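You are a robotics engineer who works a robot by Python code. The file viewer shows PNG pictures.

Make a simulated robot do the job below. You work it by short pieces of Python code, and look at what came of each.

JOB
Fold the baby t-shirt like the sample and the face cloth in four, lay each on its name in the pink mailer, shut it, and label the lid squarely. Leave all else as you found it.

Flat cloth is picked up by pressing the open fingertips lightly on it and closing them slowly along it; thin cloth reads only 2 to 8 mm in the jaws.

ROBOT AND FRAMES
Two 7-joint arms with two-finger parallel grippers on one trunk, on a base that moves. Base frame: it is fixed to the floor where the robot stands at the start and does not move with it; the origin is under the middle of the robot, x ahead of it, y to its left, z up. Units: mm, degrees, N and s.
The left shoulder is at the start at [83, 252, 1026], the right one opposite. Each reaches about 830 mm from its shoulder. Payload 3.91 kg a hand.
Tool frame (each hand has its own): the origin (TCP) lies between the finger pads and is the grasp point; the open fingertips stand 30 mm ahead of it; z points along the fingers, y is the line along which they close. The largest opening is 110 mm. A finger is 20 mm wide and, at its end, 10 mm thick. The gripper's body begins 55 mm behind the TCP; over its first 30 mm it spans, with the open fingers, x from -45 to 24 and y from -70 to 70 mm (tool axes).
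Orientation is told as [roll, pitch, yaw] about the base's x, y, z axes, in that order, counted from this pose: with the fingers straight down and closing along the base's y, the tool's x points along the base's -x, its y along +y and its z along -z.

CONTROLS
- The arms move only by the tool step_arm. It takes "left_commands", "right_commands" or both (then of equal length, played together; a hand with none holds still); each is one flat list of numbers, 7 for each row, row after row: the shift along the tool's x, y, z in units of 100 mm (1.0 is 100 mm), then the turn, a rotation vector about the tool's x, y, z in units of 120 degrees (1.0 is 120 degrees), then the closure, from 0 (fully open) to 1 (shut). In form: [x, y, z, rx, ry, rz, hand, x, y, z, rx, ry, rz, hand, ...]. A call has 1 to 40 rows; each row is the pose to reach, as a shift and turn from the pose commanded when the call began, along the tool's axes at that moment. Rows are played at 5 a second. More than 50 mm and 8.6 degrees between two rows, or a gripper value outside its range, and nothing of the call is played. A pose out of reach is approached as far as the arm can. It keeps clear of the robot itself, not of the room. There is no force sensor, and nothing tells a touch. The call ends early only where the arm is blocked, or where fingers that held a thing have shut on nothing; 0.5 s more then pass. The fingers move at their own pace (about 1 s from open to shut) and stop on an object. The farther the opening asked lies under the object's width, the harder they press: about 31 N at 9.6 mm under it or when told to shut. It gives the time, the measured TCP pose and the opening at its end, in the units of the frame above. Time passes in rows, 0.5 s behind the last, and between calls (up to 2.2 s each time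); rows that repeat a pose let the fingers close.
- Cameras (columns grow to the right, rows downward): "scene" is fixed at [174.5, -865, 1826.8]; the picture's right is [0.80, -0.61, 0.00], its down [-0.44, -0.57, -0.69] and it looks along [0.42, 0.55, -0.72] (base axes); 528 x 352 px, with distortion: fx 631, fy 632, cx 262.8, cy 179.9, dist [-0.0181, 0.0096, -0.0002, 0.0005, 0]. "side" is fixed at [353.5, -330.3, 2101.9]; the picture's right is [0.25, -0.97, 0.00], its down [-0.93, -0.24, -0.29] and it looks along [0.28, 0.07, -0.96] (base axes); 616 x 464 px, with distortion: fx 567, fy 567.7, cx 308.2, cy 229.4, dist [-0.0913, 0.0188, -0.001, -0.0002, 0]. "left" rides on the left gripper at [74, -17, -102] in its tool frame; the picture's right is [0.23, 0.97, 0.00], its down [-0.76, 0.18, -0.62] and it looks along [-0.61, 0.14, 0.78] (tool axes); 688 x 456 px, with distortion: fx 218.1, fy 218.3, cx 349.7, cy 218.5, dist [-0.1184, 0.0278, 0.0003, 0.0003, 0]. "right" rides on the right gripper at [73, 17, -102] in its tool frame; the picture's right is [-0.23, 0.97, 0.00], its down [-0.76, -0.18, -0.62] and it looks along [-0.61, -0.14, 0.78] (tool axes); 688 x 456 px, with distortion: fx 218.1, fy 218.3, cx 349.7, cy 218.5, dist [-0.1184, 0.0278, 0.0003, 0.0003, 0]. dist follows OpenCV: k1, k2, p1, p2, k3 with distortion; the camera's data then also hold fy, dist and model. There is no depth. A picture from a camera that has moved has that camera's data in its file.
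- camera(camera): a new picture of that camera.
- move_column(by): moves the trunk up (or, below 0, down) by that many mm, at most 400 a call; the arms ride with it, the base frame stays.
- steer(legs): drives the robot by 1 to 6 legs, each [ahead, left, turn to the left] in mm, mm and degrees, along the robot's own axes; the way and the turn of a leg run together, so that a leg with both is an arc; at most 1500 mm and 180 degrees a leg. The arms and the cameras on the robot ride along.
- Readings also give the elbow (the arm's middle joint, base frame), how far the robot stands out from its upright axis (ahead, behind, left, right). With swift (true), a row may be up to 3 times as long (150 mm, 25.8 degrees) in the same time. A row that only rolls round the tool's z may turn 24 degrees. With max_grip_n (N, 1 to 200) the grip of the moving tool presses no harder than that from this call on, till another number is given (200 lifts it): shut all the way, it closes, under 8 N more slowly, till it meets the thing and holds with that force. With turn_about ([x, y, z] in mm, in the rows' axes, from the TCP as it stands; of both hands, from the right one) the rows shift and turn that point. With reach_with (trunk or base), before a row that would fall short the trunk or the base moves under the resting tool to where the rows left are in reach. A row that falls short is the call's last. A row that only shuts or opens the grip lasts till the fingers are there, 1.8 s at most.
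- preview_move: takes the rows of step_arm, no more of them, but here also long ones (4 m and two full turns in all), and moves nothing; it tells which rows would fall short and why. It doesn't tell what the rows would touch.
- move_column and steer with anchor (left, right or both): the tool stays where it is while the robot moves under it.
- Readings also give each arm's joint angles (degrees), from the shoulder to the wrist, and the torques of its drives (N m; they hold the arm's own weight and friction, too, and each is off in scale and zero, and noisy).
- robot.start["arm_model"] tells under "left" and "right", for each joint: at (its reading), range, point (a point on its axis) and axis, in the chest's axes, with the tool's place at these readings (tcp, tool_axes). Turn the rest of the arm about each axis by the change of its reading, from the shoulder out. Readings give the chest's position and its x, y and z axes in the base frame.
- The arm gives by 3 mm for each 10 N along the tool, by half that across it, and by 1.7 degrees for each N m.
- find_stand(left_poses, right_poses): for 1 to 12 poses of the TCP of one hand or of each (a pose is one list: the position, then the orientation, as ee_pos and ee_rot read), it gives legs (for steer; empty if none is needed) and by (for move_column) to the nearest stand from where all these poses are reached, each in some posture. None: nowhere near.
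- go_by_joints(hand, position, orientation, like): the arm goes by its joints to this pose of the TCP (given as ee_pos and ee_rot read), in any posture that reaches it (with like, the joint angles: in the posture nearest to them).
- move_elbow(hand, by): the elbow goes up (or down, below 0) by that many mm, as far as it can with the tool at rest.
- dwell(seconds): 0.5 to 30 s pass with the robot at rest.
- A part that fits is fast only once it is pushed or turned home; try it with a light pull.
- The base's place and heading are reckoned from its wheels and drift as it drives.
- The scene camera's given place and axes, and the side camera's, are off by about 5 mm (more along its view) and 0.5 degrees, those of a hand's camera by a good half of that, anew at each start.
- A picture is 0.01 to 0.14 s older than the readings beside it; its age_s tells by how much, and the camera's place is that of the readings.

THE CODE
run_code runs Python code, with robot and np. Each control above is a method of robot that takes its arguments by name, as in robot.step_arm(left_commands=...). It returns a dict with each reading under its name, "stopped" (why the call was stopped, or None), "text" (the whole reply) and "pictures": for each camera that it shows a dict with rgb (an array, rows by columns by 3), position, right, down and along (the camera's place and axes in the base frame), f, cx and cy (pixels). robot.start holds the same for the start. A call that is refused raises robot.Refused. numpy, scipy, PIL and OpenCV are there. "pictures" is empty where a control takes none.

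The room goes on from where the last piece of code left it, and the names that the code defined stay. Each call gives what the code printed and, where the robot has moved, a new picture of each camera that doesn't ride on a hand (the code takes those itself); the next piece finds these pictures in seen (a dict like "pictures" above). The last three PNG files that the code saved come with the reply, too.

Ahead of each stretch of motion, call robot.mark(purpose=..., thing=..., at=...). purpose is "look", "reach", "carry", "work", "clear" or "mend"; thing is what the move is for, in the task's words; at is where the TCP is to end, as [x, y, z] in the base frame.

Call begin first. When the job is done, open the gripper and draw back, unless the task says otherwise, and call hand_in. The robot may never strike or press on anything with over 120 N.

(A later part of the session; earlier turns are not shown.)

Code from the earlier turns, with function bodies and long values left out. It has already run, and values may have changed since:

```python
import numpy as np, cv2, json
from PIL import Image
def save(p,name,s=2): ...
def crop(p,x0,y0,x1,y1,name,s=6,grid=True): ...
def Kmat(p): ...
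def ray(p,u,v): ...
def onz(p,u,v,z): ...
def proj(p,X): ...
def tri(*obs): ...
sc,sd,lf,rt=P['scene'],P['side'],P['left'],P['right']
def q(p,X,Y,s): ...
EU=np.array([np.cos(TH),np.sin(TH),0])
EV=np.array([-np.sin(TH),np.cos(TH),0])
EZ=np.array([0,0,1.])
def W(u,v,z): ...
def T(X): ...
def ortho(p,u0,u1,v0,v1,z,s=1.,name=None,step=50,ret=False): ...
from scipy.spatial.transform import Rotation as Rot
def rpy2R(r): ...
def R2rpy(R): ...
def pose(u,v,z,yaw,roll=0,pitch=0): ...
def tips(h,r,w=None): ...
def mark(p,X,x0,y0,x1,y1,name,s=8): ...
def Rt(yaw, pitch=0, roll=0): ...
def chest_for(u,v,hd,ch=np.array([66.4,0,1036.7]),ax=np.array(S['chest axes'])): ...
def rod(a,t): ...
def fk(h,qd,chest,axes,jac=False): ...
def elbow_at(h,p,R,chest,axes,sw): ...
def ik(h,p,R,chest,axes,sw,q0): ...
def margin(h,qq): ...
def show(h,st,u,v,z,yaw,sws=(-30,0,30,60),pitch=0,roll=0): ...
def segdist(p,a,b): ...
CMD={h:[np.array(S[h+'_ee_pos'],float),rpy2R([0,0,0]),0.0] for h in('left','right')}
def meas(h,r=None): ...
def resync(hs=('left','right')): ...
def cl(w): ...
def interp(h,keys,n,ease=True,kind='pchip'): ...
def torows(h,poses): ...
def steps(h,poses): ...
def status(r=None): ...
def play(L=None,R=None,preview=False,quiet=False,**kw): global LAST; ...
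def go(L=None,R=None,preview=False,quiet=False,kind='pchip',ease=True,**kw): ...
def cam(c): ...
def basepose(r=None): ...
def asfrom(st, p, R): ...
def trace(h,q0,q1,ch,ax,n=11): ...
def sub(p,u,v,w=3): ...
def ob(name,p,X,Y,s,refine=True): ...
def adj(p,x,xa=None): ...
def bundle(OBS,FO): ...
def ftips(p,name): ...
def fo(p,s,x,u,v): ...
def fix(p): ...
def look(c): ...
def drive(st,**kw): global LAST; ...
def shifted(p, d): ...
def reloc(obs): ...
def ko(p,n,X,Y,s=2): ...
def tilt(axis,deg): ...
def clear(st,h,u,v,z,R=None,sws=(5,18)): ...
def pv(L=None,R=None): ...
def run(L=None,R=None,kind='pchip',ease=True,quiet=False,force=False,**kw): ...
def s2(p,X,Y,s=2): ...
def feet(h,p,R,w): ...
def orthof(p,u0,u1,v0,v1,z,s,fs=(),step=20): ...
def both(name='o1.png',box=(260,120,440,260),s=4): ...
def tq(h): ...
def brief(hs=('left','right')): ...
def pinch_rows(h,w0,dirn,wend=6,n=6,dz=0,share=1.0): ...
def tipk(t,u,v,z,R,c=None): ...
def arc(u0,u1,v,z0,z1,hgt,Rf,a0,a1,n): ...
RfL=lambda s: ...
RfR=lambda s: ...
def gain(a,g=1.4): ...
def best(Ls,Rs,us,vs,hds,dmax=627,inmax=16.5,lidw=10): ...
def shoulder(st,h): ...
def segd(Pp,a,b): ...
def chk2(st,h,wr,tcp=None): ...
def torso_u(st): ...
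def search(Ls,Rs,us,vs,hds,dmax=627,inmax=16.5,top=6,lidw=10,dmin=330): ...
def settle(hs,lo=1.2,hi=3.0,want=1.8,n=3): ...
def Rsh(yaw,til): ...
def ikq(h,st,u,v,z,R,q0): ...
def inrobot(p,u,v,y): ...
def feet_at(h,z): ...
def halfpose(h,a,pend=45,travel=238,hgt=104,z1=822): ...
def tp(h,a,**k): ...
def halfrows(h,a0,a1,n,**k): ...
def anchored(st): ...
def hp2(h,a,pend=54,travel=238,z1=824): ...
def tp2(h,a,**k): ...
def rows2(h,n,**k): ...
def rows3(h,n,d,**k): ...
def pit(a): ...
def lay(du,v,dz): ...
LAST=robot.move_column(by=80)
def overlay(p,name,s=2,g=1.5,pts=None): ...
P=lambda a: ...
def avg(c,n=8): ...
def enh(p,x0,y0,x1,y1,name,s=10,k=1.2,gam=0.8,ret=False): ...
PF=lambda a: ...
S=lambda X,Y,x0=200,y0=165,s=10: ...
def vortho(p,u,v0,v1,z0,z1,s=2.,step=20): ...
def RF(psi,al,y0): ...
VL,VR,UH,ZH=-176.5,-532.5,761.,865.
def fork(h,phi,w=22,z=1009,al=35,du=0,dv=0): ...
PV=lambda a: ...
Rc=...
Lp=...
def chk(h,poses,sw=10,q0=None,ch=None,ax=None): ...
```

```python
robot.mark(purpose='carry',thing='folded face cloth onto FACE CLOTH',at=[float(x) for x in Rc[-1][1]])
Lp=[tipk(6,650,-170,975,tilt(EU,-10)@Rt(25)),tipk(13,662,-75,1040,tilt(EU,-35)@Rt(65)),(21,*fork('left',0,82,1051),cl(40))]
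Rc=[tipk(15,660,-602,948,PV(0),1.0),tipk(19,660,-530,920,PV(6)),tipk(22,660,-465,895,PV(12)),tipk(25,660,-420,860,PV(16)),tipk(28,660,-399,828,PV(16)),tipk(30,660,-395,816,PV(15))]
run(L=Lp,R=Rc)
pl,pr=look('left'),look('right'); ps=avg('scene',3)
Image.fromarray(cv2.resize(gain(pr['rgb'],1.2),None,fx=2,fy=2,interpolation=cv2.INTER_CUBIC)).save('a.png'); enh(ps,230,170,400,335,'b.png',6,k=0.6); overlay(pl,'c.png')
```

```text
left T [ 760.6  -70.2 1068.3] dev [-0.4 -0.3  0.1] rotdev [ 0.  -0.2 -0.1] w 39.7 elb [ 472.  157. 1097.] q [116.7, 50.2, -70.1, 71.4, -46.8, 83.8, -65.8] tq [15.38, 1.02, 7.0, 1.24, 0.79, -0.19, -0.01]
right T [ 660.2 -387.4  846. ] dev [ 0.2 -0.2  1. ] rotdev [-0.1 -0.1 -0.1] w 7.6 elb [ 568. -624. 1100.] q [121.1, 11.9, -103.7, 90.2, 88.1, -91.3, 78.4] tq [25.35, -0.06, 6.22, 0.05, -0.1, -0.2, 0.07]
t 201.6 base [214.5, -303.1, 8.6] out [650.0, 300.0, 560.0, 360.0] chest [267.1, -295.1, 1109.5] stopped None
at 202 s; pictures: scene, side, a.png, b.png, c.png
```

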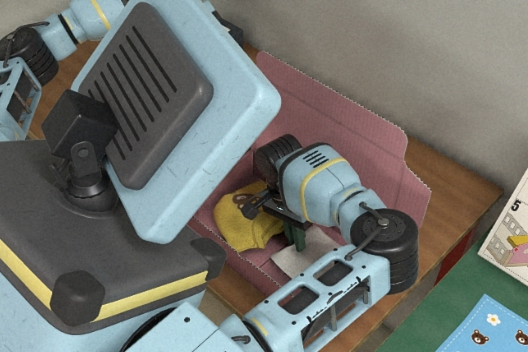

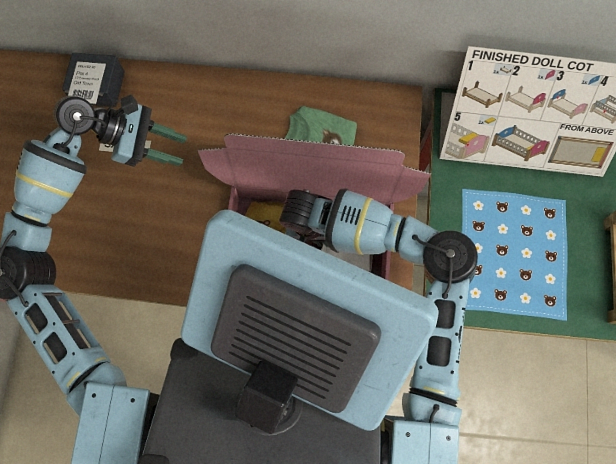

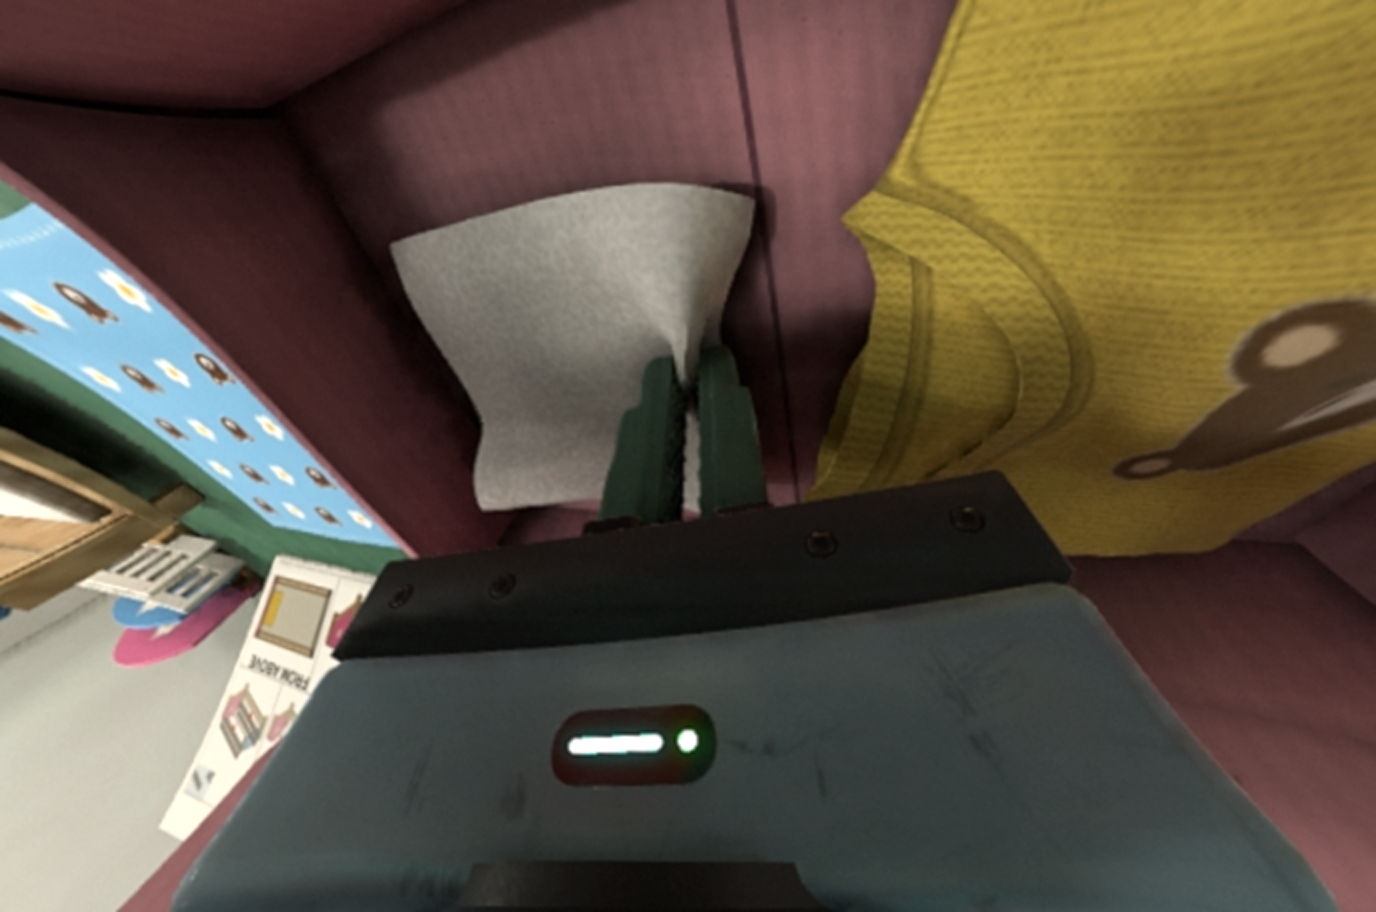

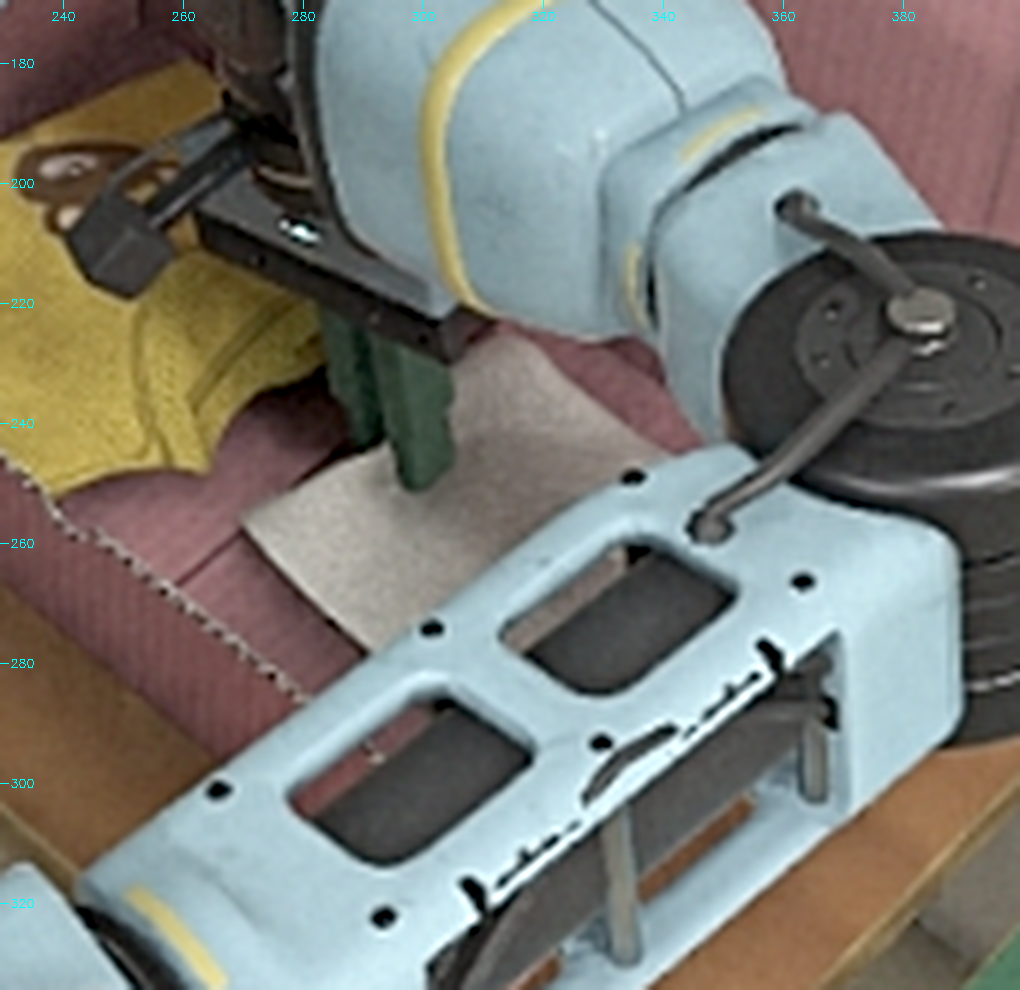

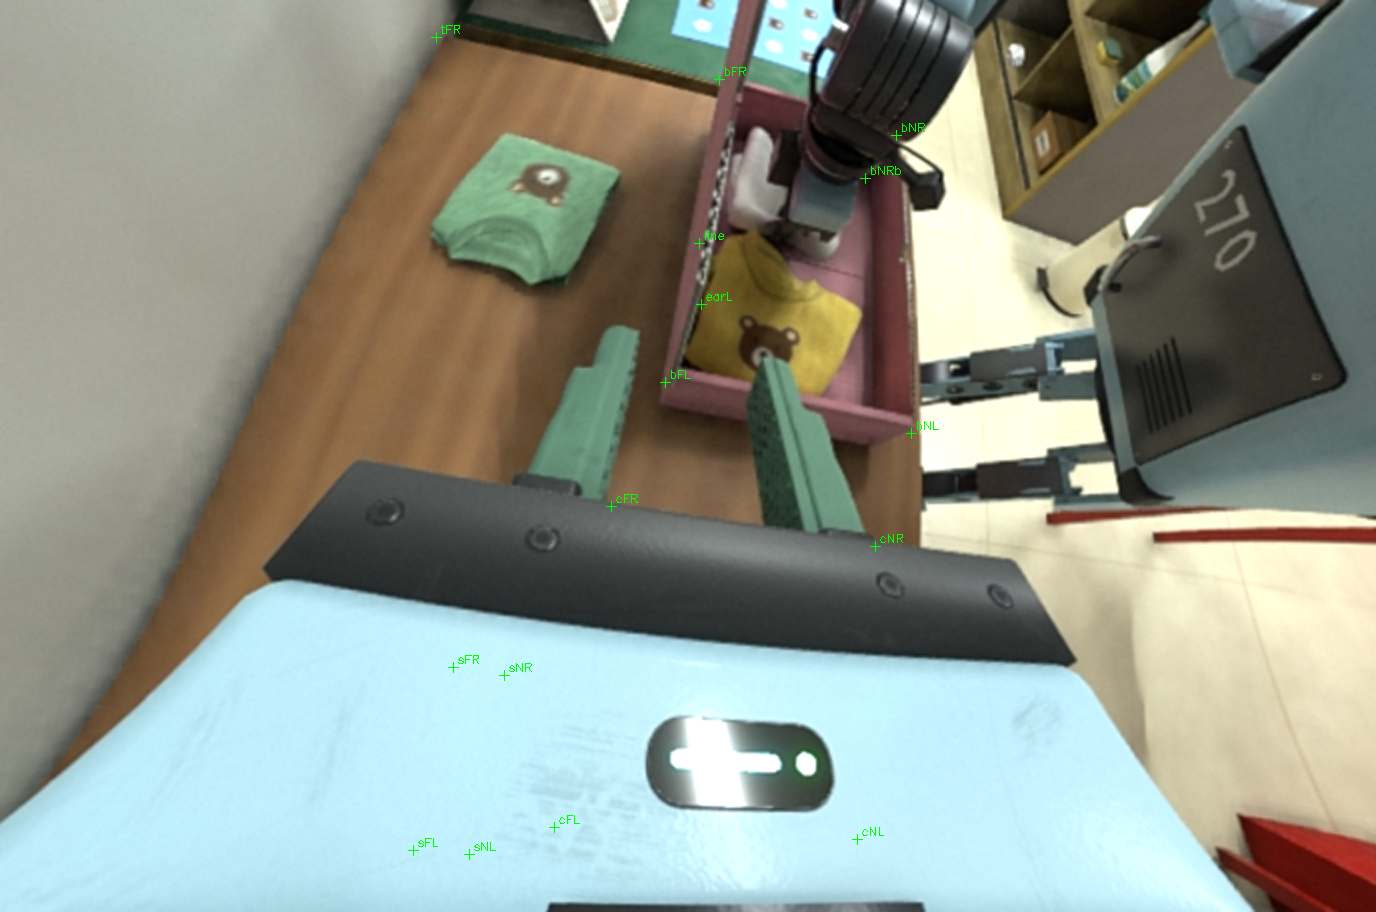

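```python
Image.fromarray(gain(ortho(pr,530,780,-560,-330,806,3.5,ret=True,step=20),1.4)).save('a.png')
enh(pl,340,30,460,160,'b.png',7,k=0.6)
print(T(tri(q(pr,754,200,2),(ps,269.8,256.5))[0]))
```

```text
[ 609.7 -367.4  808. ]
at 202 s; pictures: a.png, b.png
```

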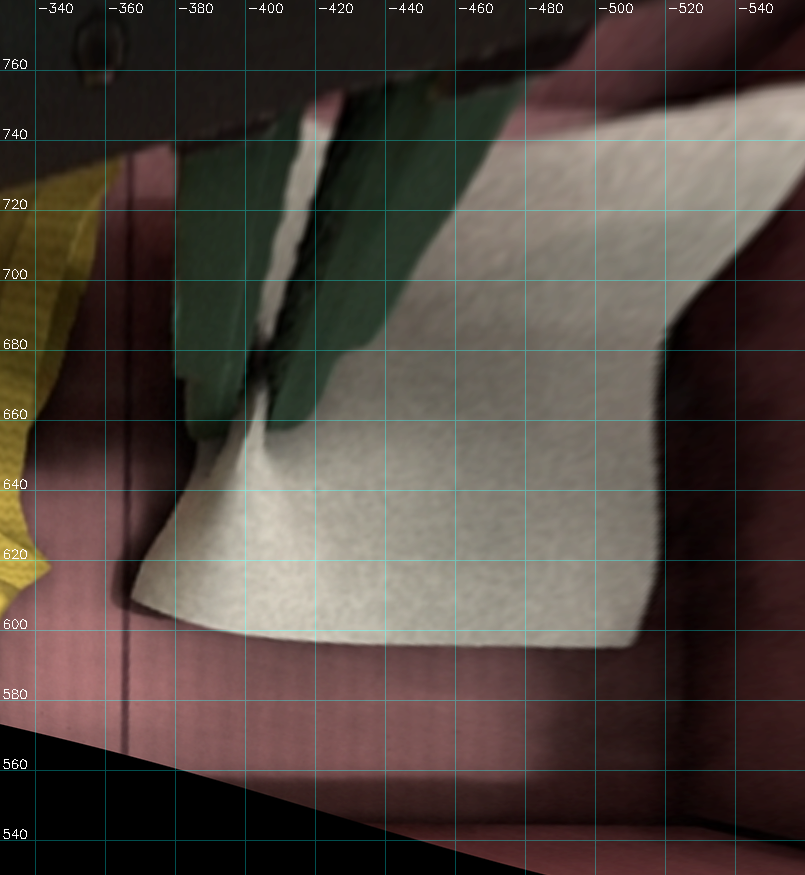

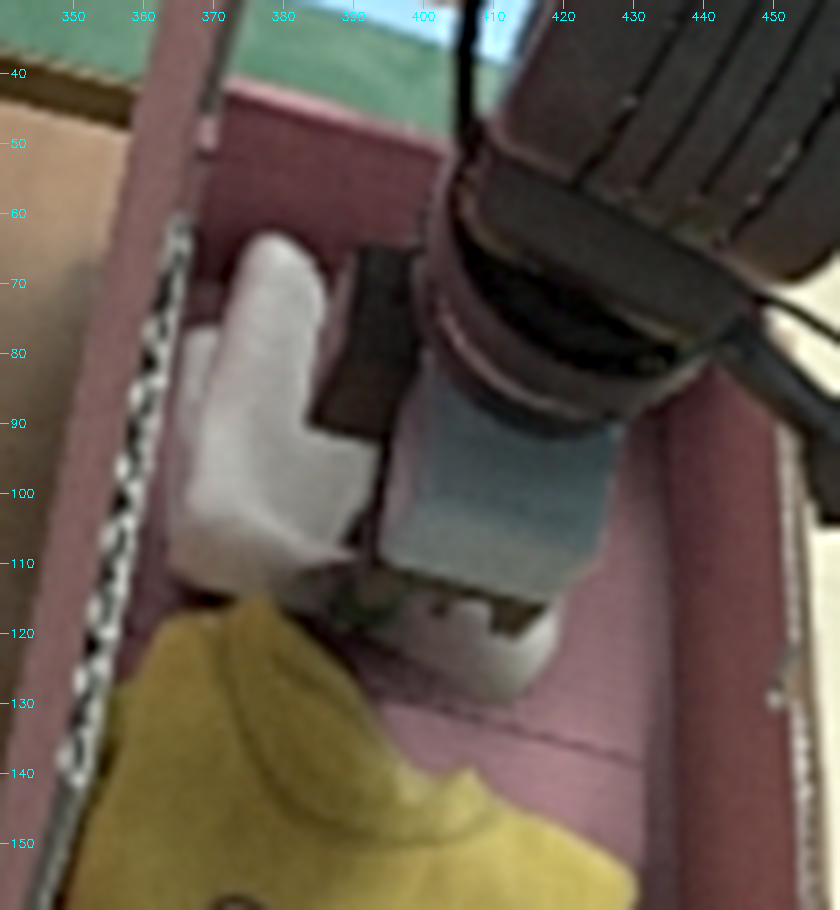

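```python
robot.mark(purpose='clear',thing='folded face cloth',at=[float(x) for x in W(672,-440,925)])
K=[tipk(2,660,-401,809,PV(15),1.0),tipk(3,660,-401,809,PV(15),cl(22)),tipk(5,660,-401,810,PV(15),cl(22)),tipk(8,660,-394,850,PV(12)),tipk(13,672,-440,895,PF(6),cl(40))]
run(R=K)
pl,pr=look('left'),look('right'); ps=avg('scene',3)
Image.fromarray(cv2.resize(gain(pr['rgb'],1.2),None,fx=2,fy=2,interpolation=cv2.INTER_CUBIC)).save('a.png'); enh(ps,230,170,400,335,'b.png',6,k=0.6); enh(pl,340,30,460,160,'c.png',7,k=0.6)
```

```text
left T [ 760.9  -70.1 1068.1] dev [-0.1 -0.2 -0.1] rotdev [ 0.  -0.1 -0.1] w 39.7 elb [ 472.  158. 1096.] q [116.9, 50.2, -70.1, 71.4, -46.8, 83.8, -65.7] tq [16.04, 0.77, 7.04, 1.23, 0.78, -0.15, 0.01]
right T [ 669.1 -440.7  925. ] dev [ 0.2 -0.7  0.2] rotdev [-0.1  0.2 -0.2] w 39.7 elb [ 537. -728. 1130.] q [126.4, 30.5, -95.4, 105.1, 89.2, -85.1, 74.8] tq [25.7, 0.84, 7.17, -0.57, 0.03, -0.08, 0.03]
t 209.5 base [214.6, -303.1, 8.6] out [650.0, 300.0, 560.0, 460.0] chest [267.6, -295.0, 1108.4] stopped None
at 209 s; pictures: scene, side, a.png, b.png, c.png
```

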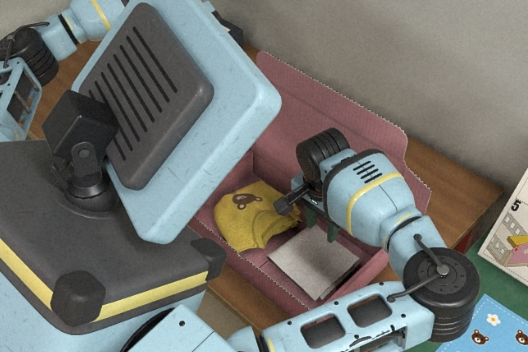

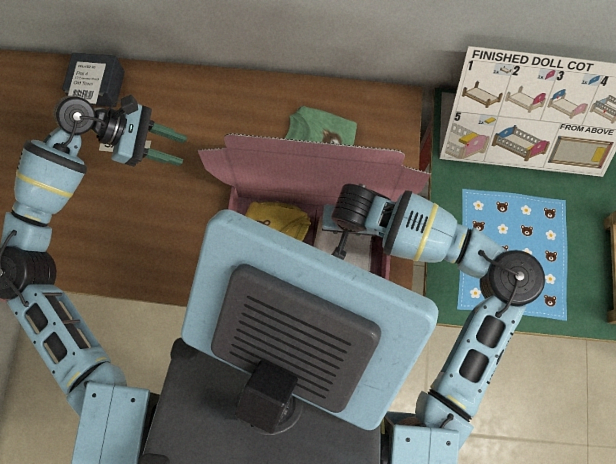

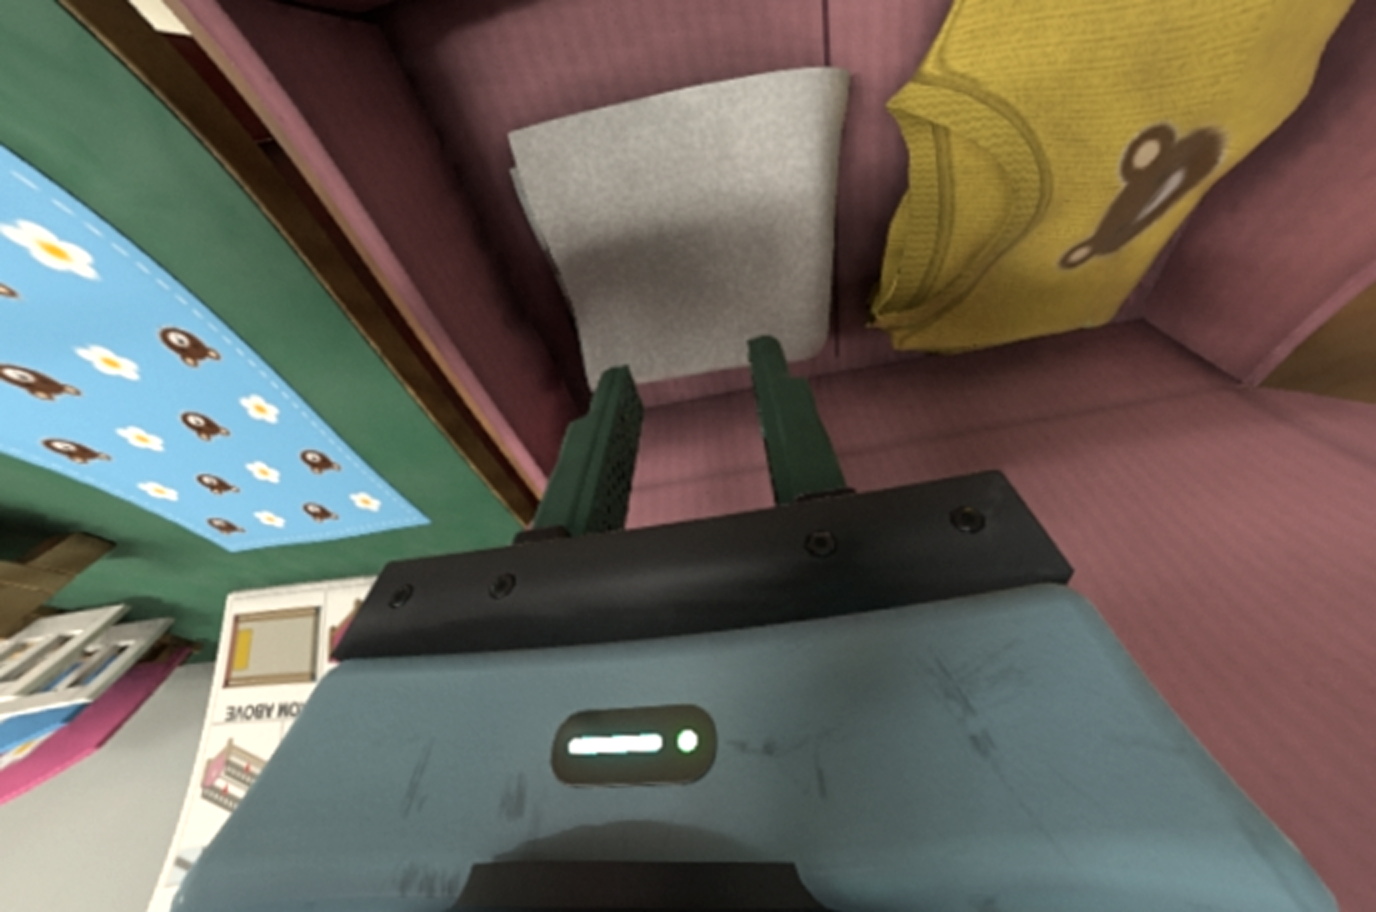

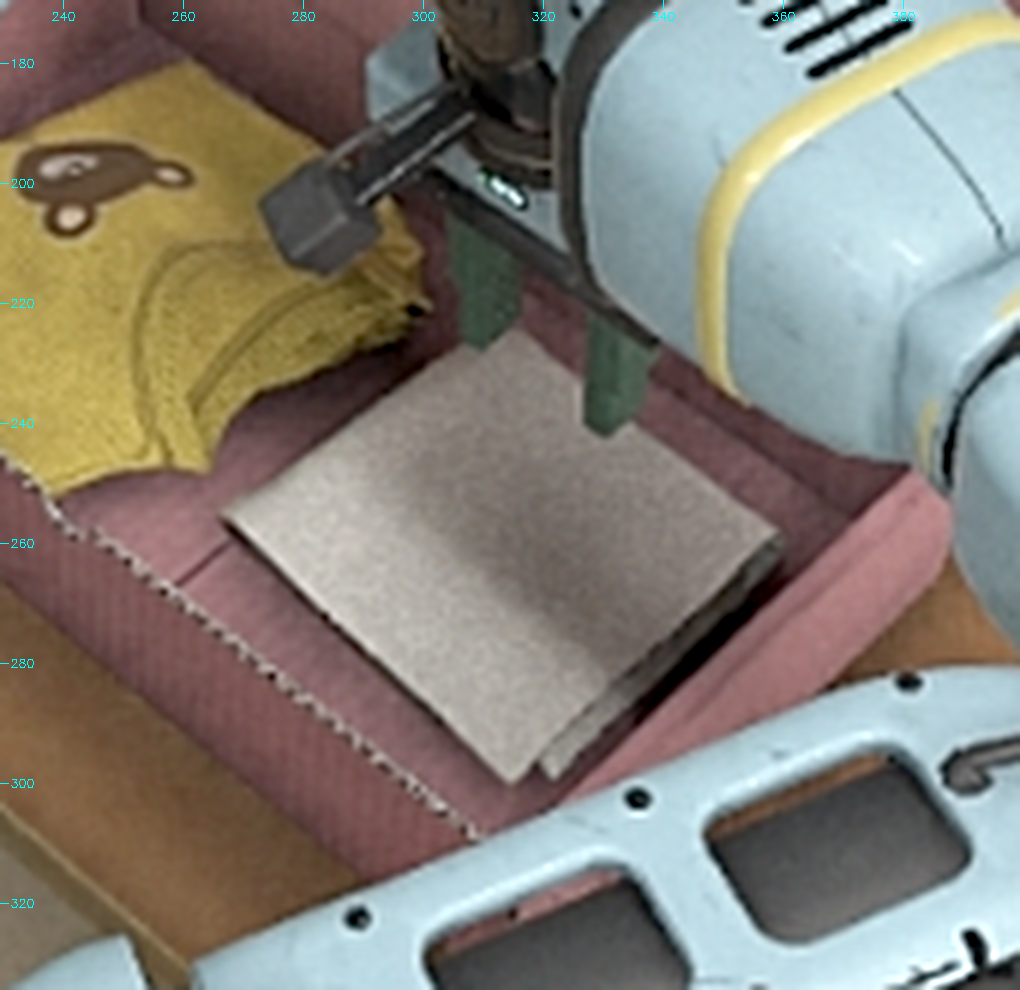

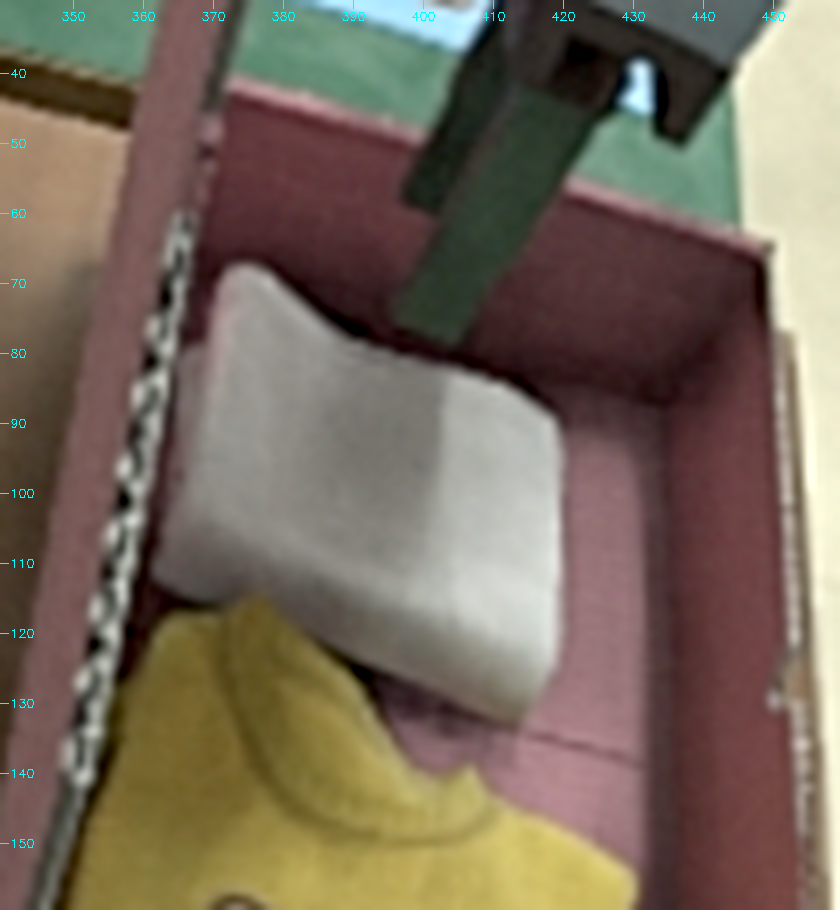

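```python
S6=lambda X,Y:(230+(X+.5)/6-.5,170+(Y+.5)/6-.5); L7=lambda X,Y:(340+(X+.5)/7-.5,30+(Y+.5)/7-.5)
F={'NL':[q(pr,849,72,2),(ps,*S6(222,517)),(pl,*L7(515,720))],'NR':[q(pr,509,133,2),(ps,*S6(512,783)),(pl,*L7(560,425))],'NRb':[q(pr,511,170,2),(ps,*S6(553,778))],'FL':[q(pr,822,352,2),(ps,*S6(520,332))],'FR':[q(pr,592,385,2),(ps,*S6(778,535)),(pl,*L7(235,265))]}
for n,o in F.items():
    X,e=tri(*o); print(n,T(X),e)
Image.fromarray(np.hstack([gain(ortho(p,530,780,-560,-330,812,2.8,ret=True,step=20),1.3) for p in(pr,ps)])).save('a.png')
```

```text
NL [ 604.5 -364.4  815.1] [1.8, 1.2, 1.8]
NR [ 592.  -499.5  814.6] [2.9, 2.0, 2.0]
NRb [ 606.9 -506.2  805.5] [0.4, 0.4]
FL [ 743.6 -376.7  798.3] [0.9, 0.9]
FR [ 714.2 -508.3  831.2] [4.3, 1.0, 3.3]
at 209 s; pictures: a.png
```

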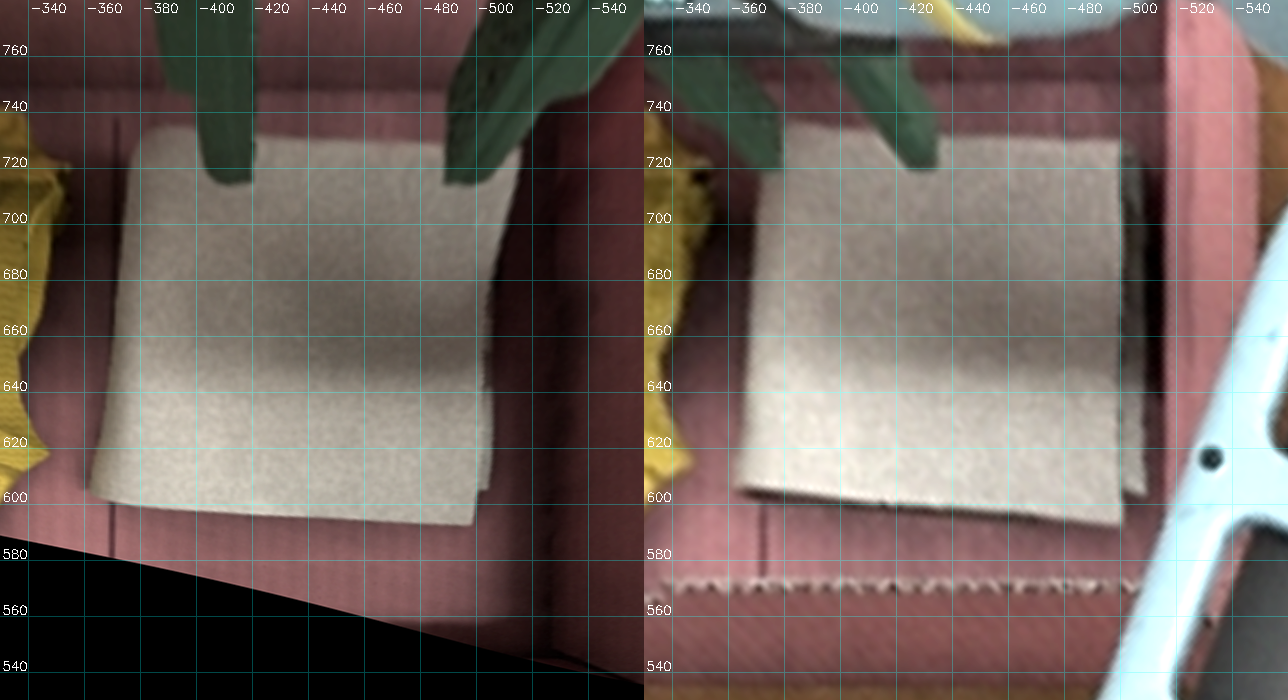

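```python
robot.mark(purpose='work',thing='pat the face cloth flat on its name',at=[float(x) for x in W(706,-452,838)])
K=[tipk(4,706,-443,845,PF(15),cl(66)),tipk(8,713,-443,808.5,PF(15)),tipk(9,713,-443,808.5,PF(15))]
run(R=K,quiet=True); brief(('right',))
```

```text
r cmd 837.5 dev [-0.8 -0.1  5. ] tq [19.6  0.7  4.4  0.1 -0.1  0.4] w 65.6
at 212 s; pictures: scene, side
```

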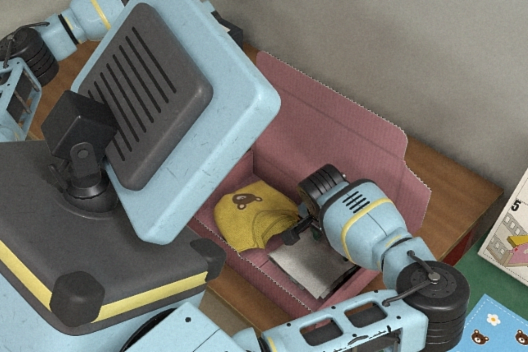

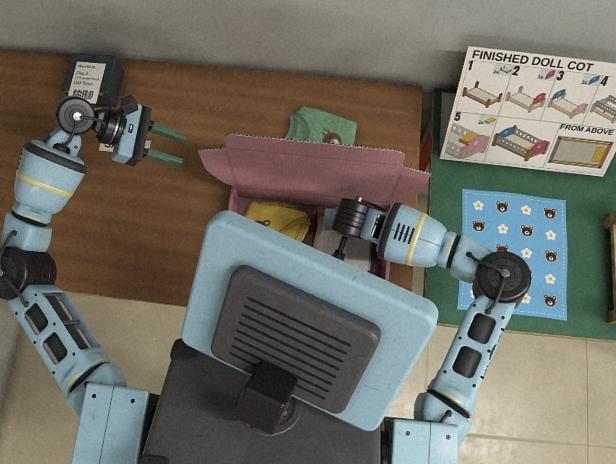

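```python
K=[tipk(1,713,-443,814.5,PF(15)),tipk(4,712,-452,814.5,PF(15)),tipk(5,712,-452,816,PF(15)),tipk(8,700,-455,865,PF(12)),tipk(12,668,-490,935,tilt(EU,5)@PF(5)@tilt(EZ,10),cl(55))]
run(R=K,quiet=True)
pr0=look('right')
robot.mark(purpose='reach',thing='right wing of the mailer lid',at=[float(x) for x in fork('right',0,82,1051)[0]])
K=[tipk(9,665,-628,1025,tilt(EU,30)@Rt(55),cl(40)),(17,*fork('right',0,82,1051),cl(40))]
run(R=K)
pl,pr=look('left'),look('right'); ps=avg('scene',3); pd=avg('side',3)
overlay(pr,'a.png',g=1.1); enh(ps,190,160,400,335,'b.png',5,k=0.6)
Image.fromarray(np.hstack([gain(ortho(p,530,780,-560,-330,812,2.8,ret=True,step=20),1.3) for p in(pr0,ps)])).save('c.png')
```

```text
left T [ 761.7  -70.3 1068.3] dev [ 0.7 -0.4  0.1] rotdev [ 0.  -0.2 -0.1] w 39.7 elb [ 473.  157. 1096.] q [117.0, 50.1, -70.1, 71.1, -46.9, 83.9, -65.7] tq [15.47, 0.83, 6.99, 1.16, 0.8, -0.17, -0.01]
right T [ 761.2 -640.  1068.1] dev [ 0.2 -0.9 -0.1] rotdev [0.2 0.3 0. ] w 41.0 elb [ 465. -828. 1097.] q [116.8, 51.8, -68.9, 65.4, 133.7, -89.8, -69.9] tq [26.26, 0.76, 6.41, 1.2, 0.51, 0.29, 0.06]
t 219.0 base [214.6, -303.1, 8.6] out [650.0, 300.0, 560.0, 570.0] chest [267.6, -295.2, 1108.0] stopped None
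at 219 s; pictures: scene, side, a.png, b.png, c.png
```

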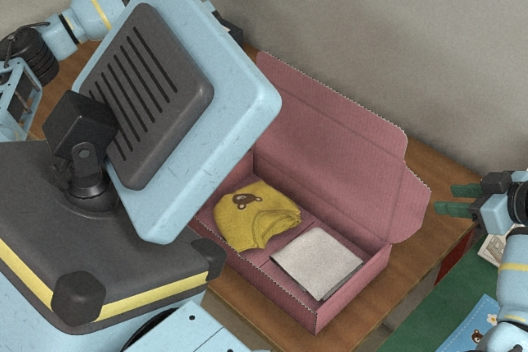

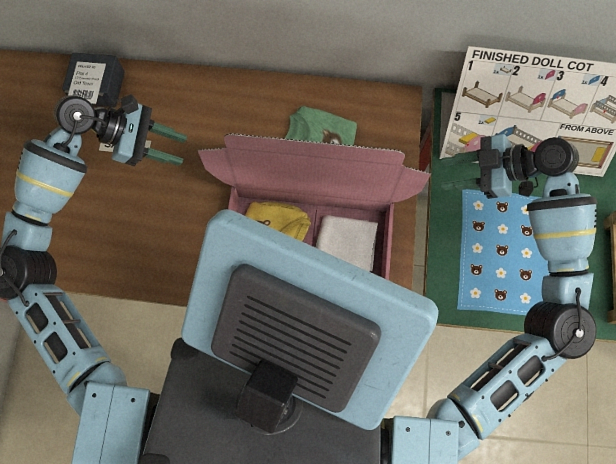

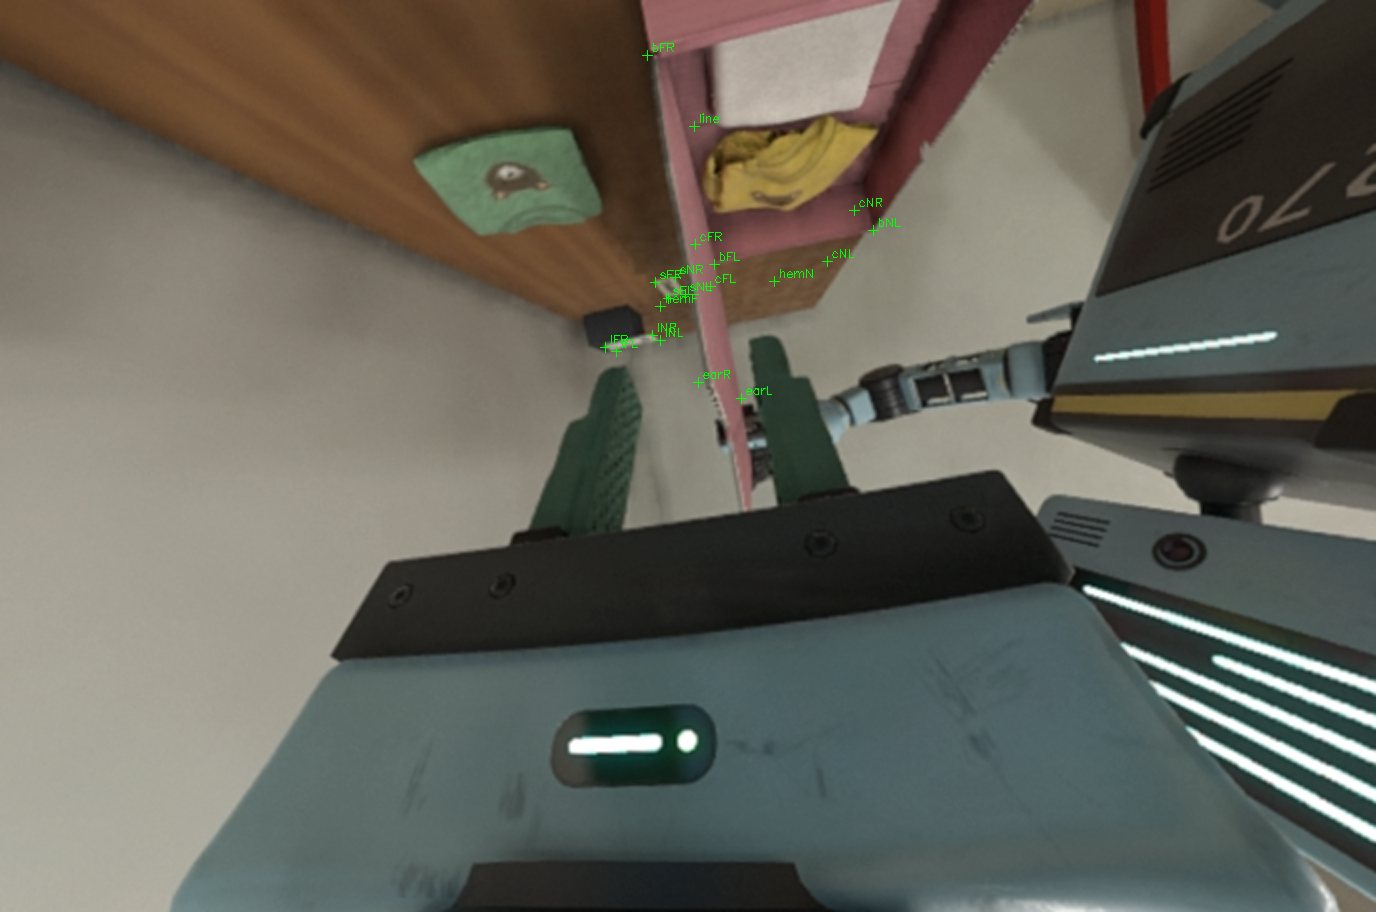

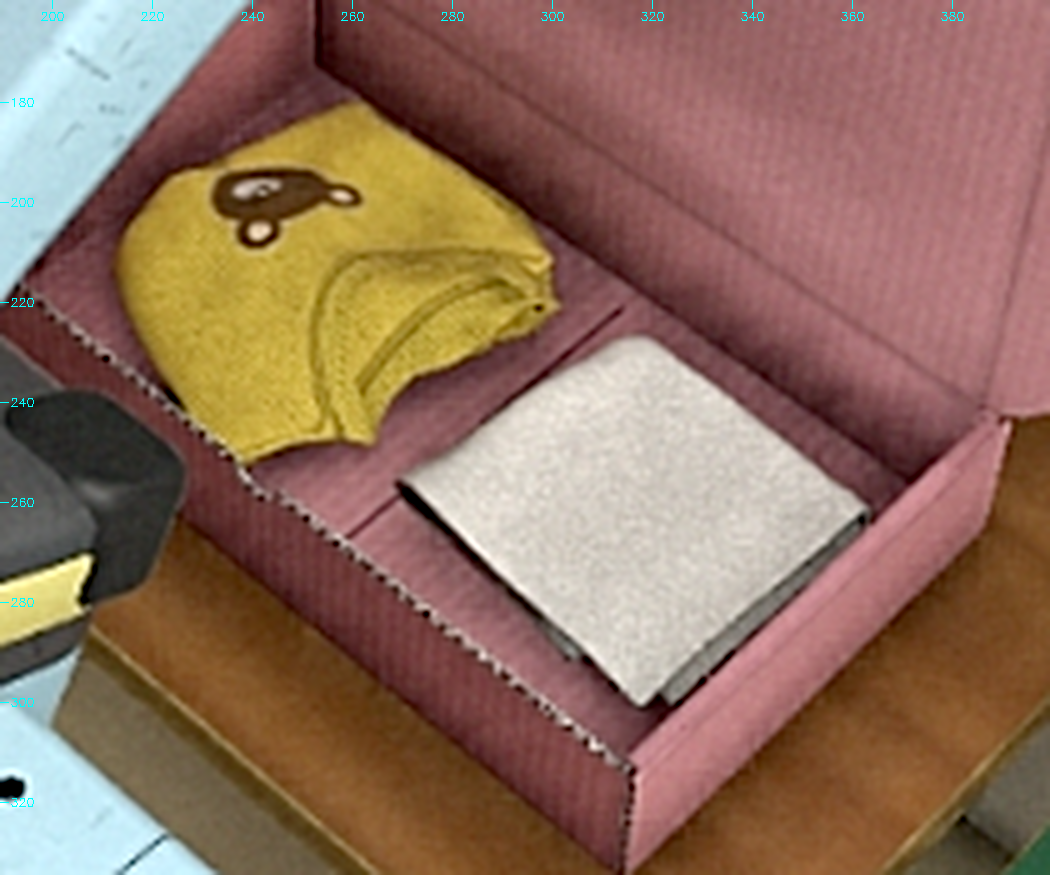

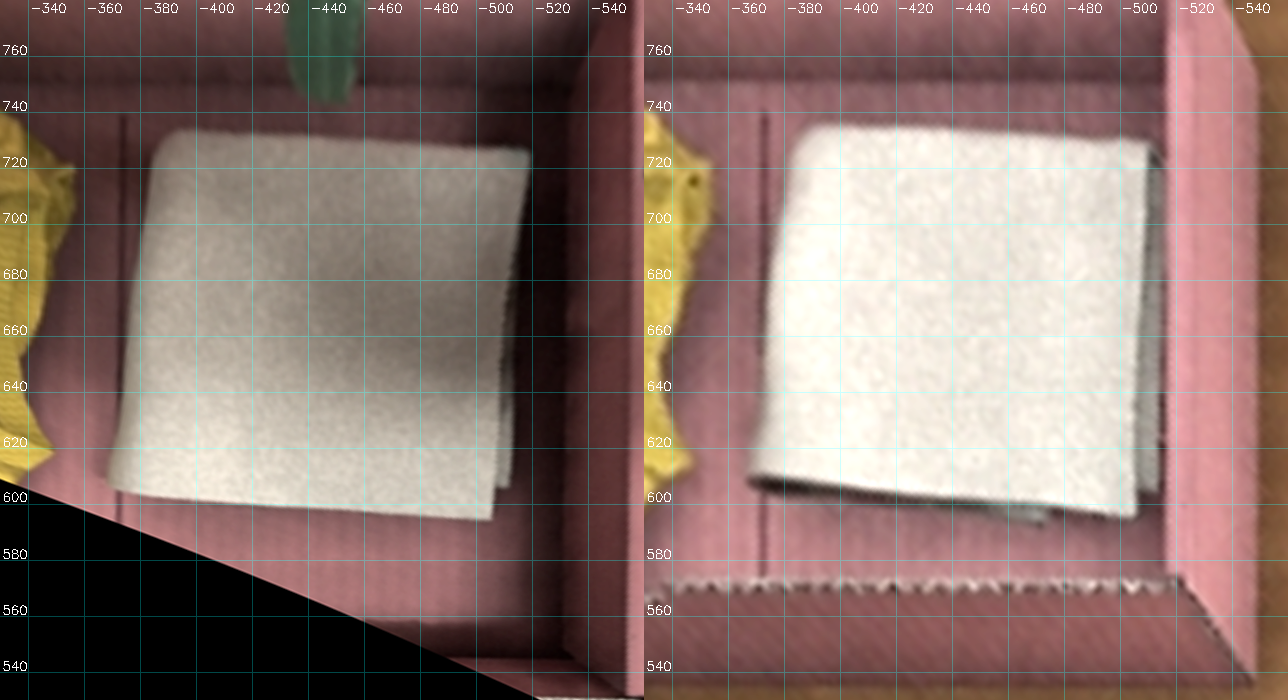

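```python
ps=avg('scene',8); pr=avg('right',4); pl=avg('left',3)
enh(ps,262,250,368,312,'a.png',12,k=0.8); enh(pr,335,0,465,120,'b.png',9,k=0.8); enh(pl,335,40,460,210,'c.png',6,k=0.8)
```

```text
at 219 s; pictures: a.png, b.png, c.png
```

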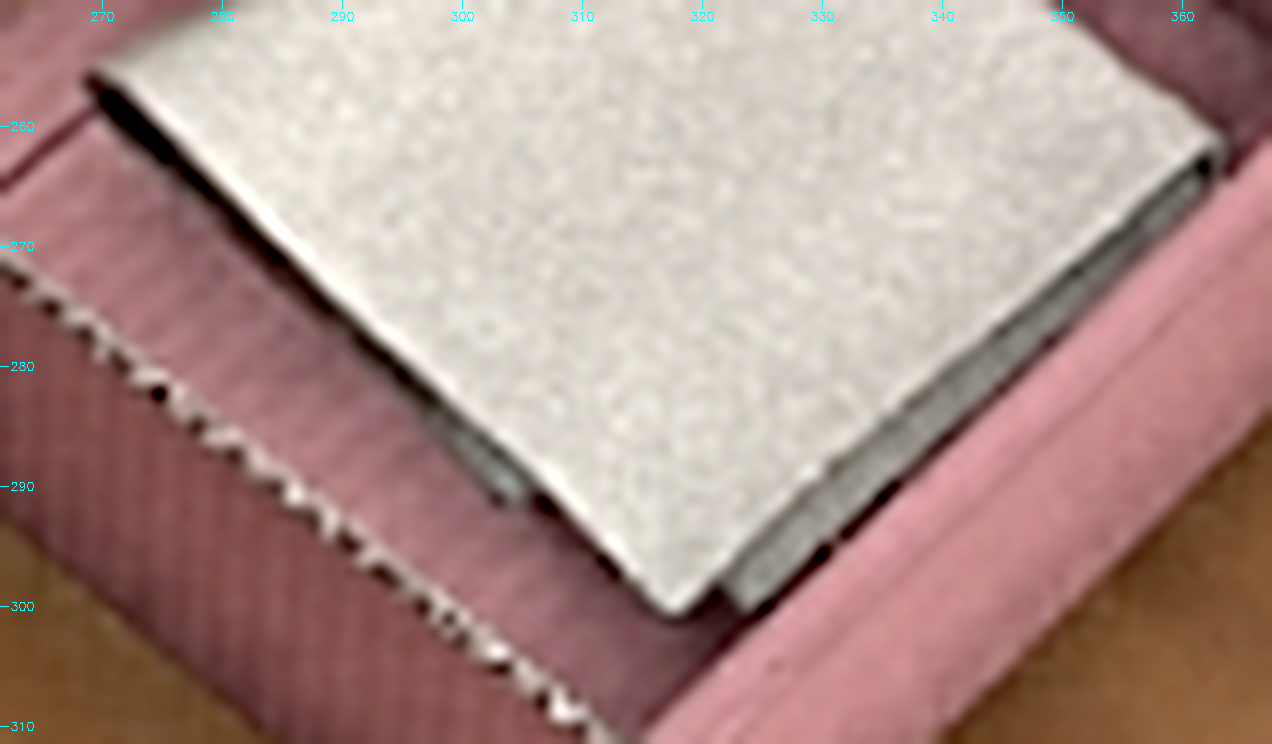

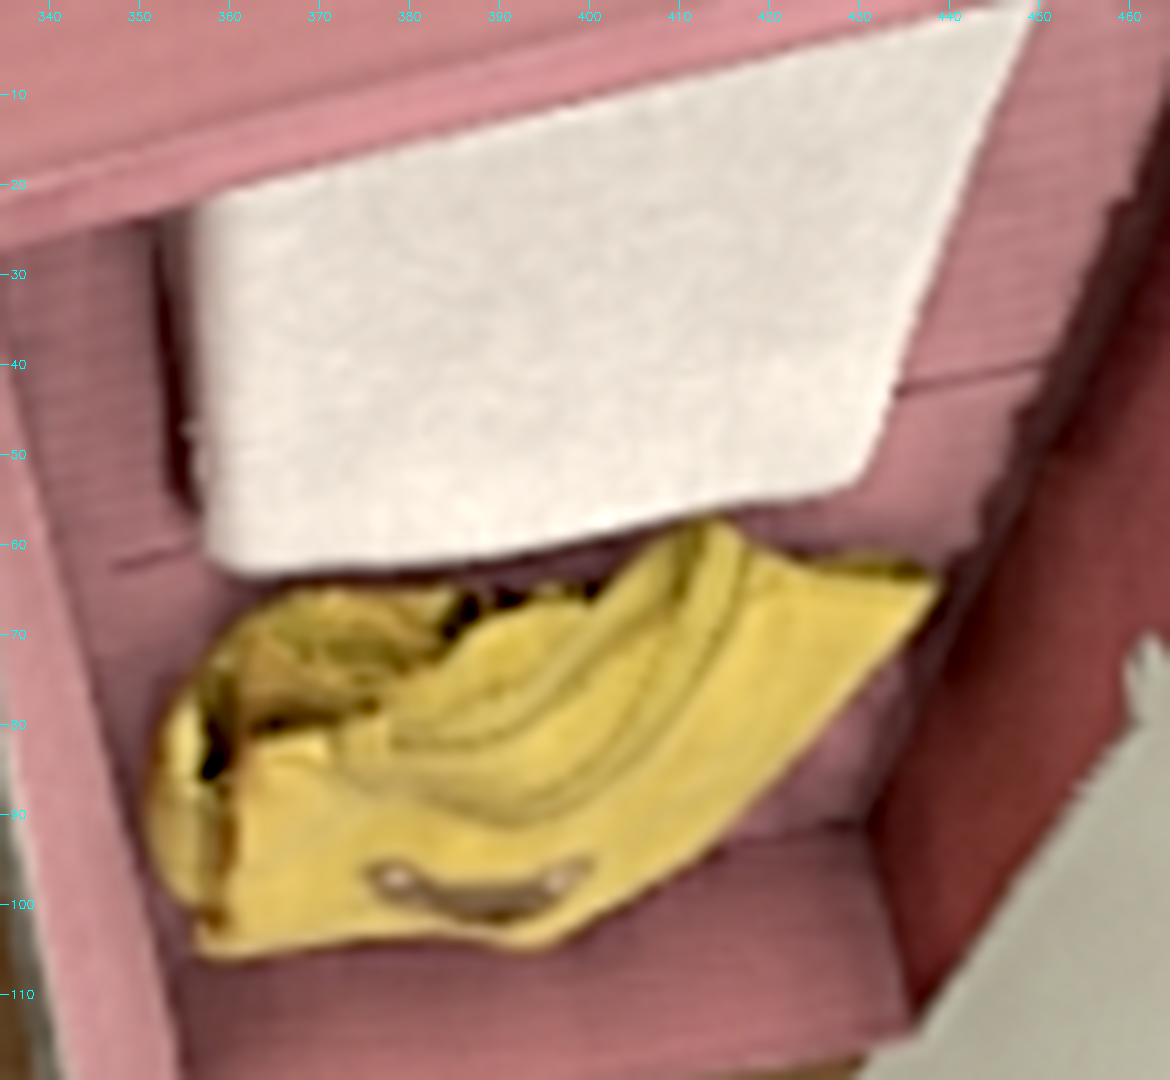

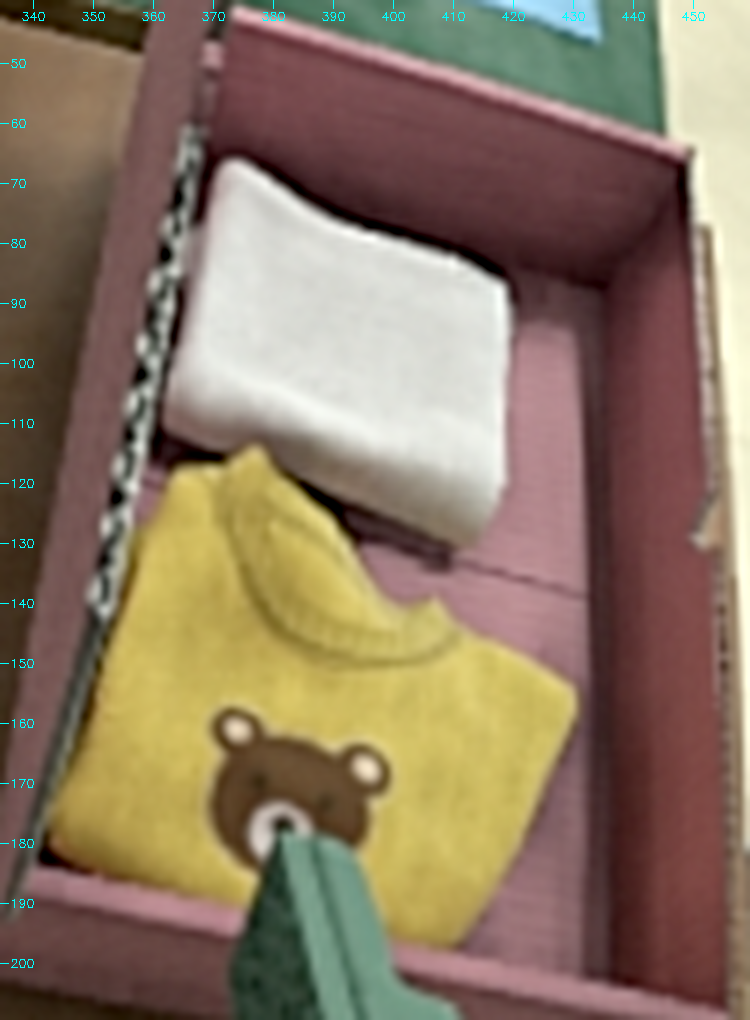

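```python
for z in (803,808):
    print(z,'bottom near',T(onz(ps,304,291.8,z)),'layer2 near',T(onz(ps,323.5,300.7,z)),'bottom far(left cam)',T(onz(pl,367,78,z)))
print('top near',T(tri((ps,317.5,301),(pl,419.5,87))[0]),'top far',T(tri((ps,363,261.5),(pl,373.5,66))[0]))
print('fold near',T(tri((ps,269,256),(pl,410,131))[0]),'fold far',T(tri((ps,315,227),(pl,362,110))[0]))
pd=avg('side',6); enh(pd,305,205,390,280,'a.png',13,k=0.8); enh(pl,355,55,430,135,'b.png',12,k=0.8)
```

```text
803 bottom near [ 597.8 -470.1  803. ] layer2 near [ 608.5 -509.9  803. ] bottom far(left cam) [ 723.3 -508.1  803. ]
808 bottom near [ 595.1 -472.1  808. ] layer2 near [ 605.7 -511.7  808. ] bottom far(left cam) [ 724.  -501.8  808. ]
top near [ 592.4 -508.   818.3] top far [ 715.5 -517.9  831.2]
fold near [ 610.7 -368.7  811.6] fold far [ 726.1 -388.1  818.1]
at 219 s; pictures: a.png, b.png
```

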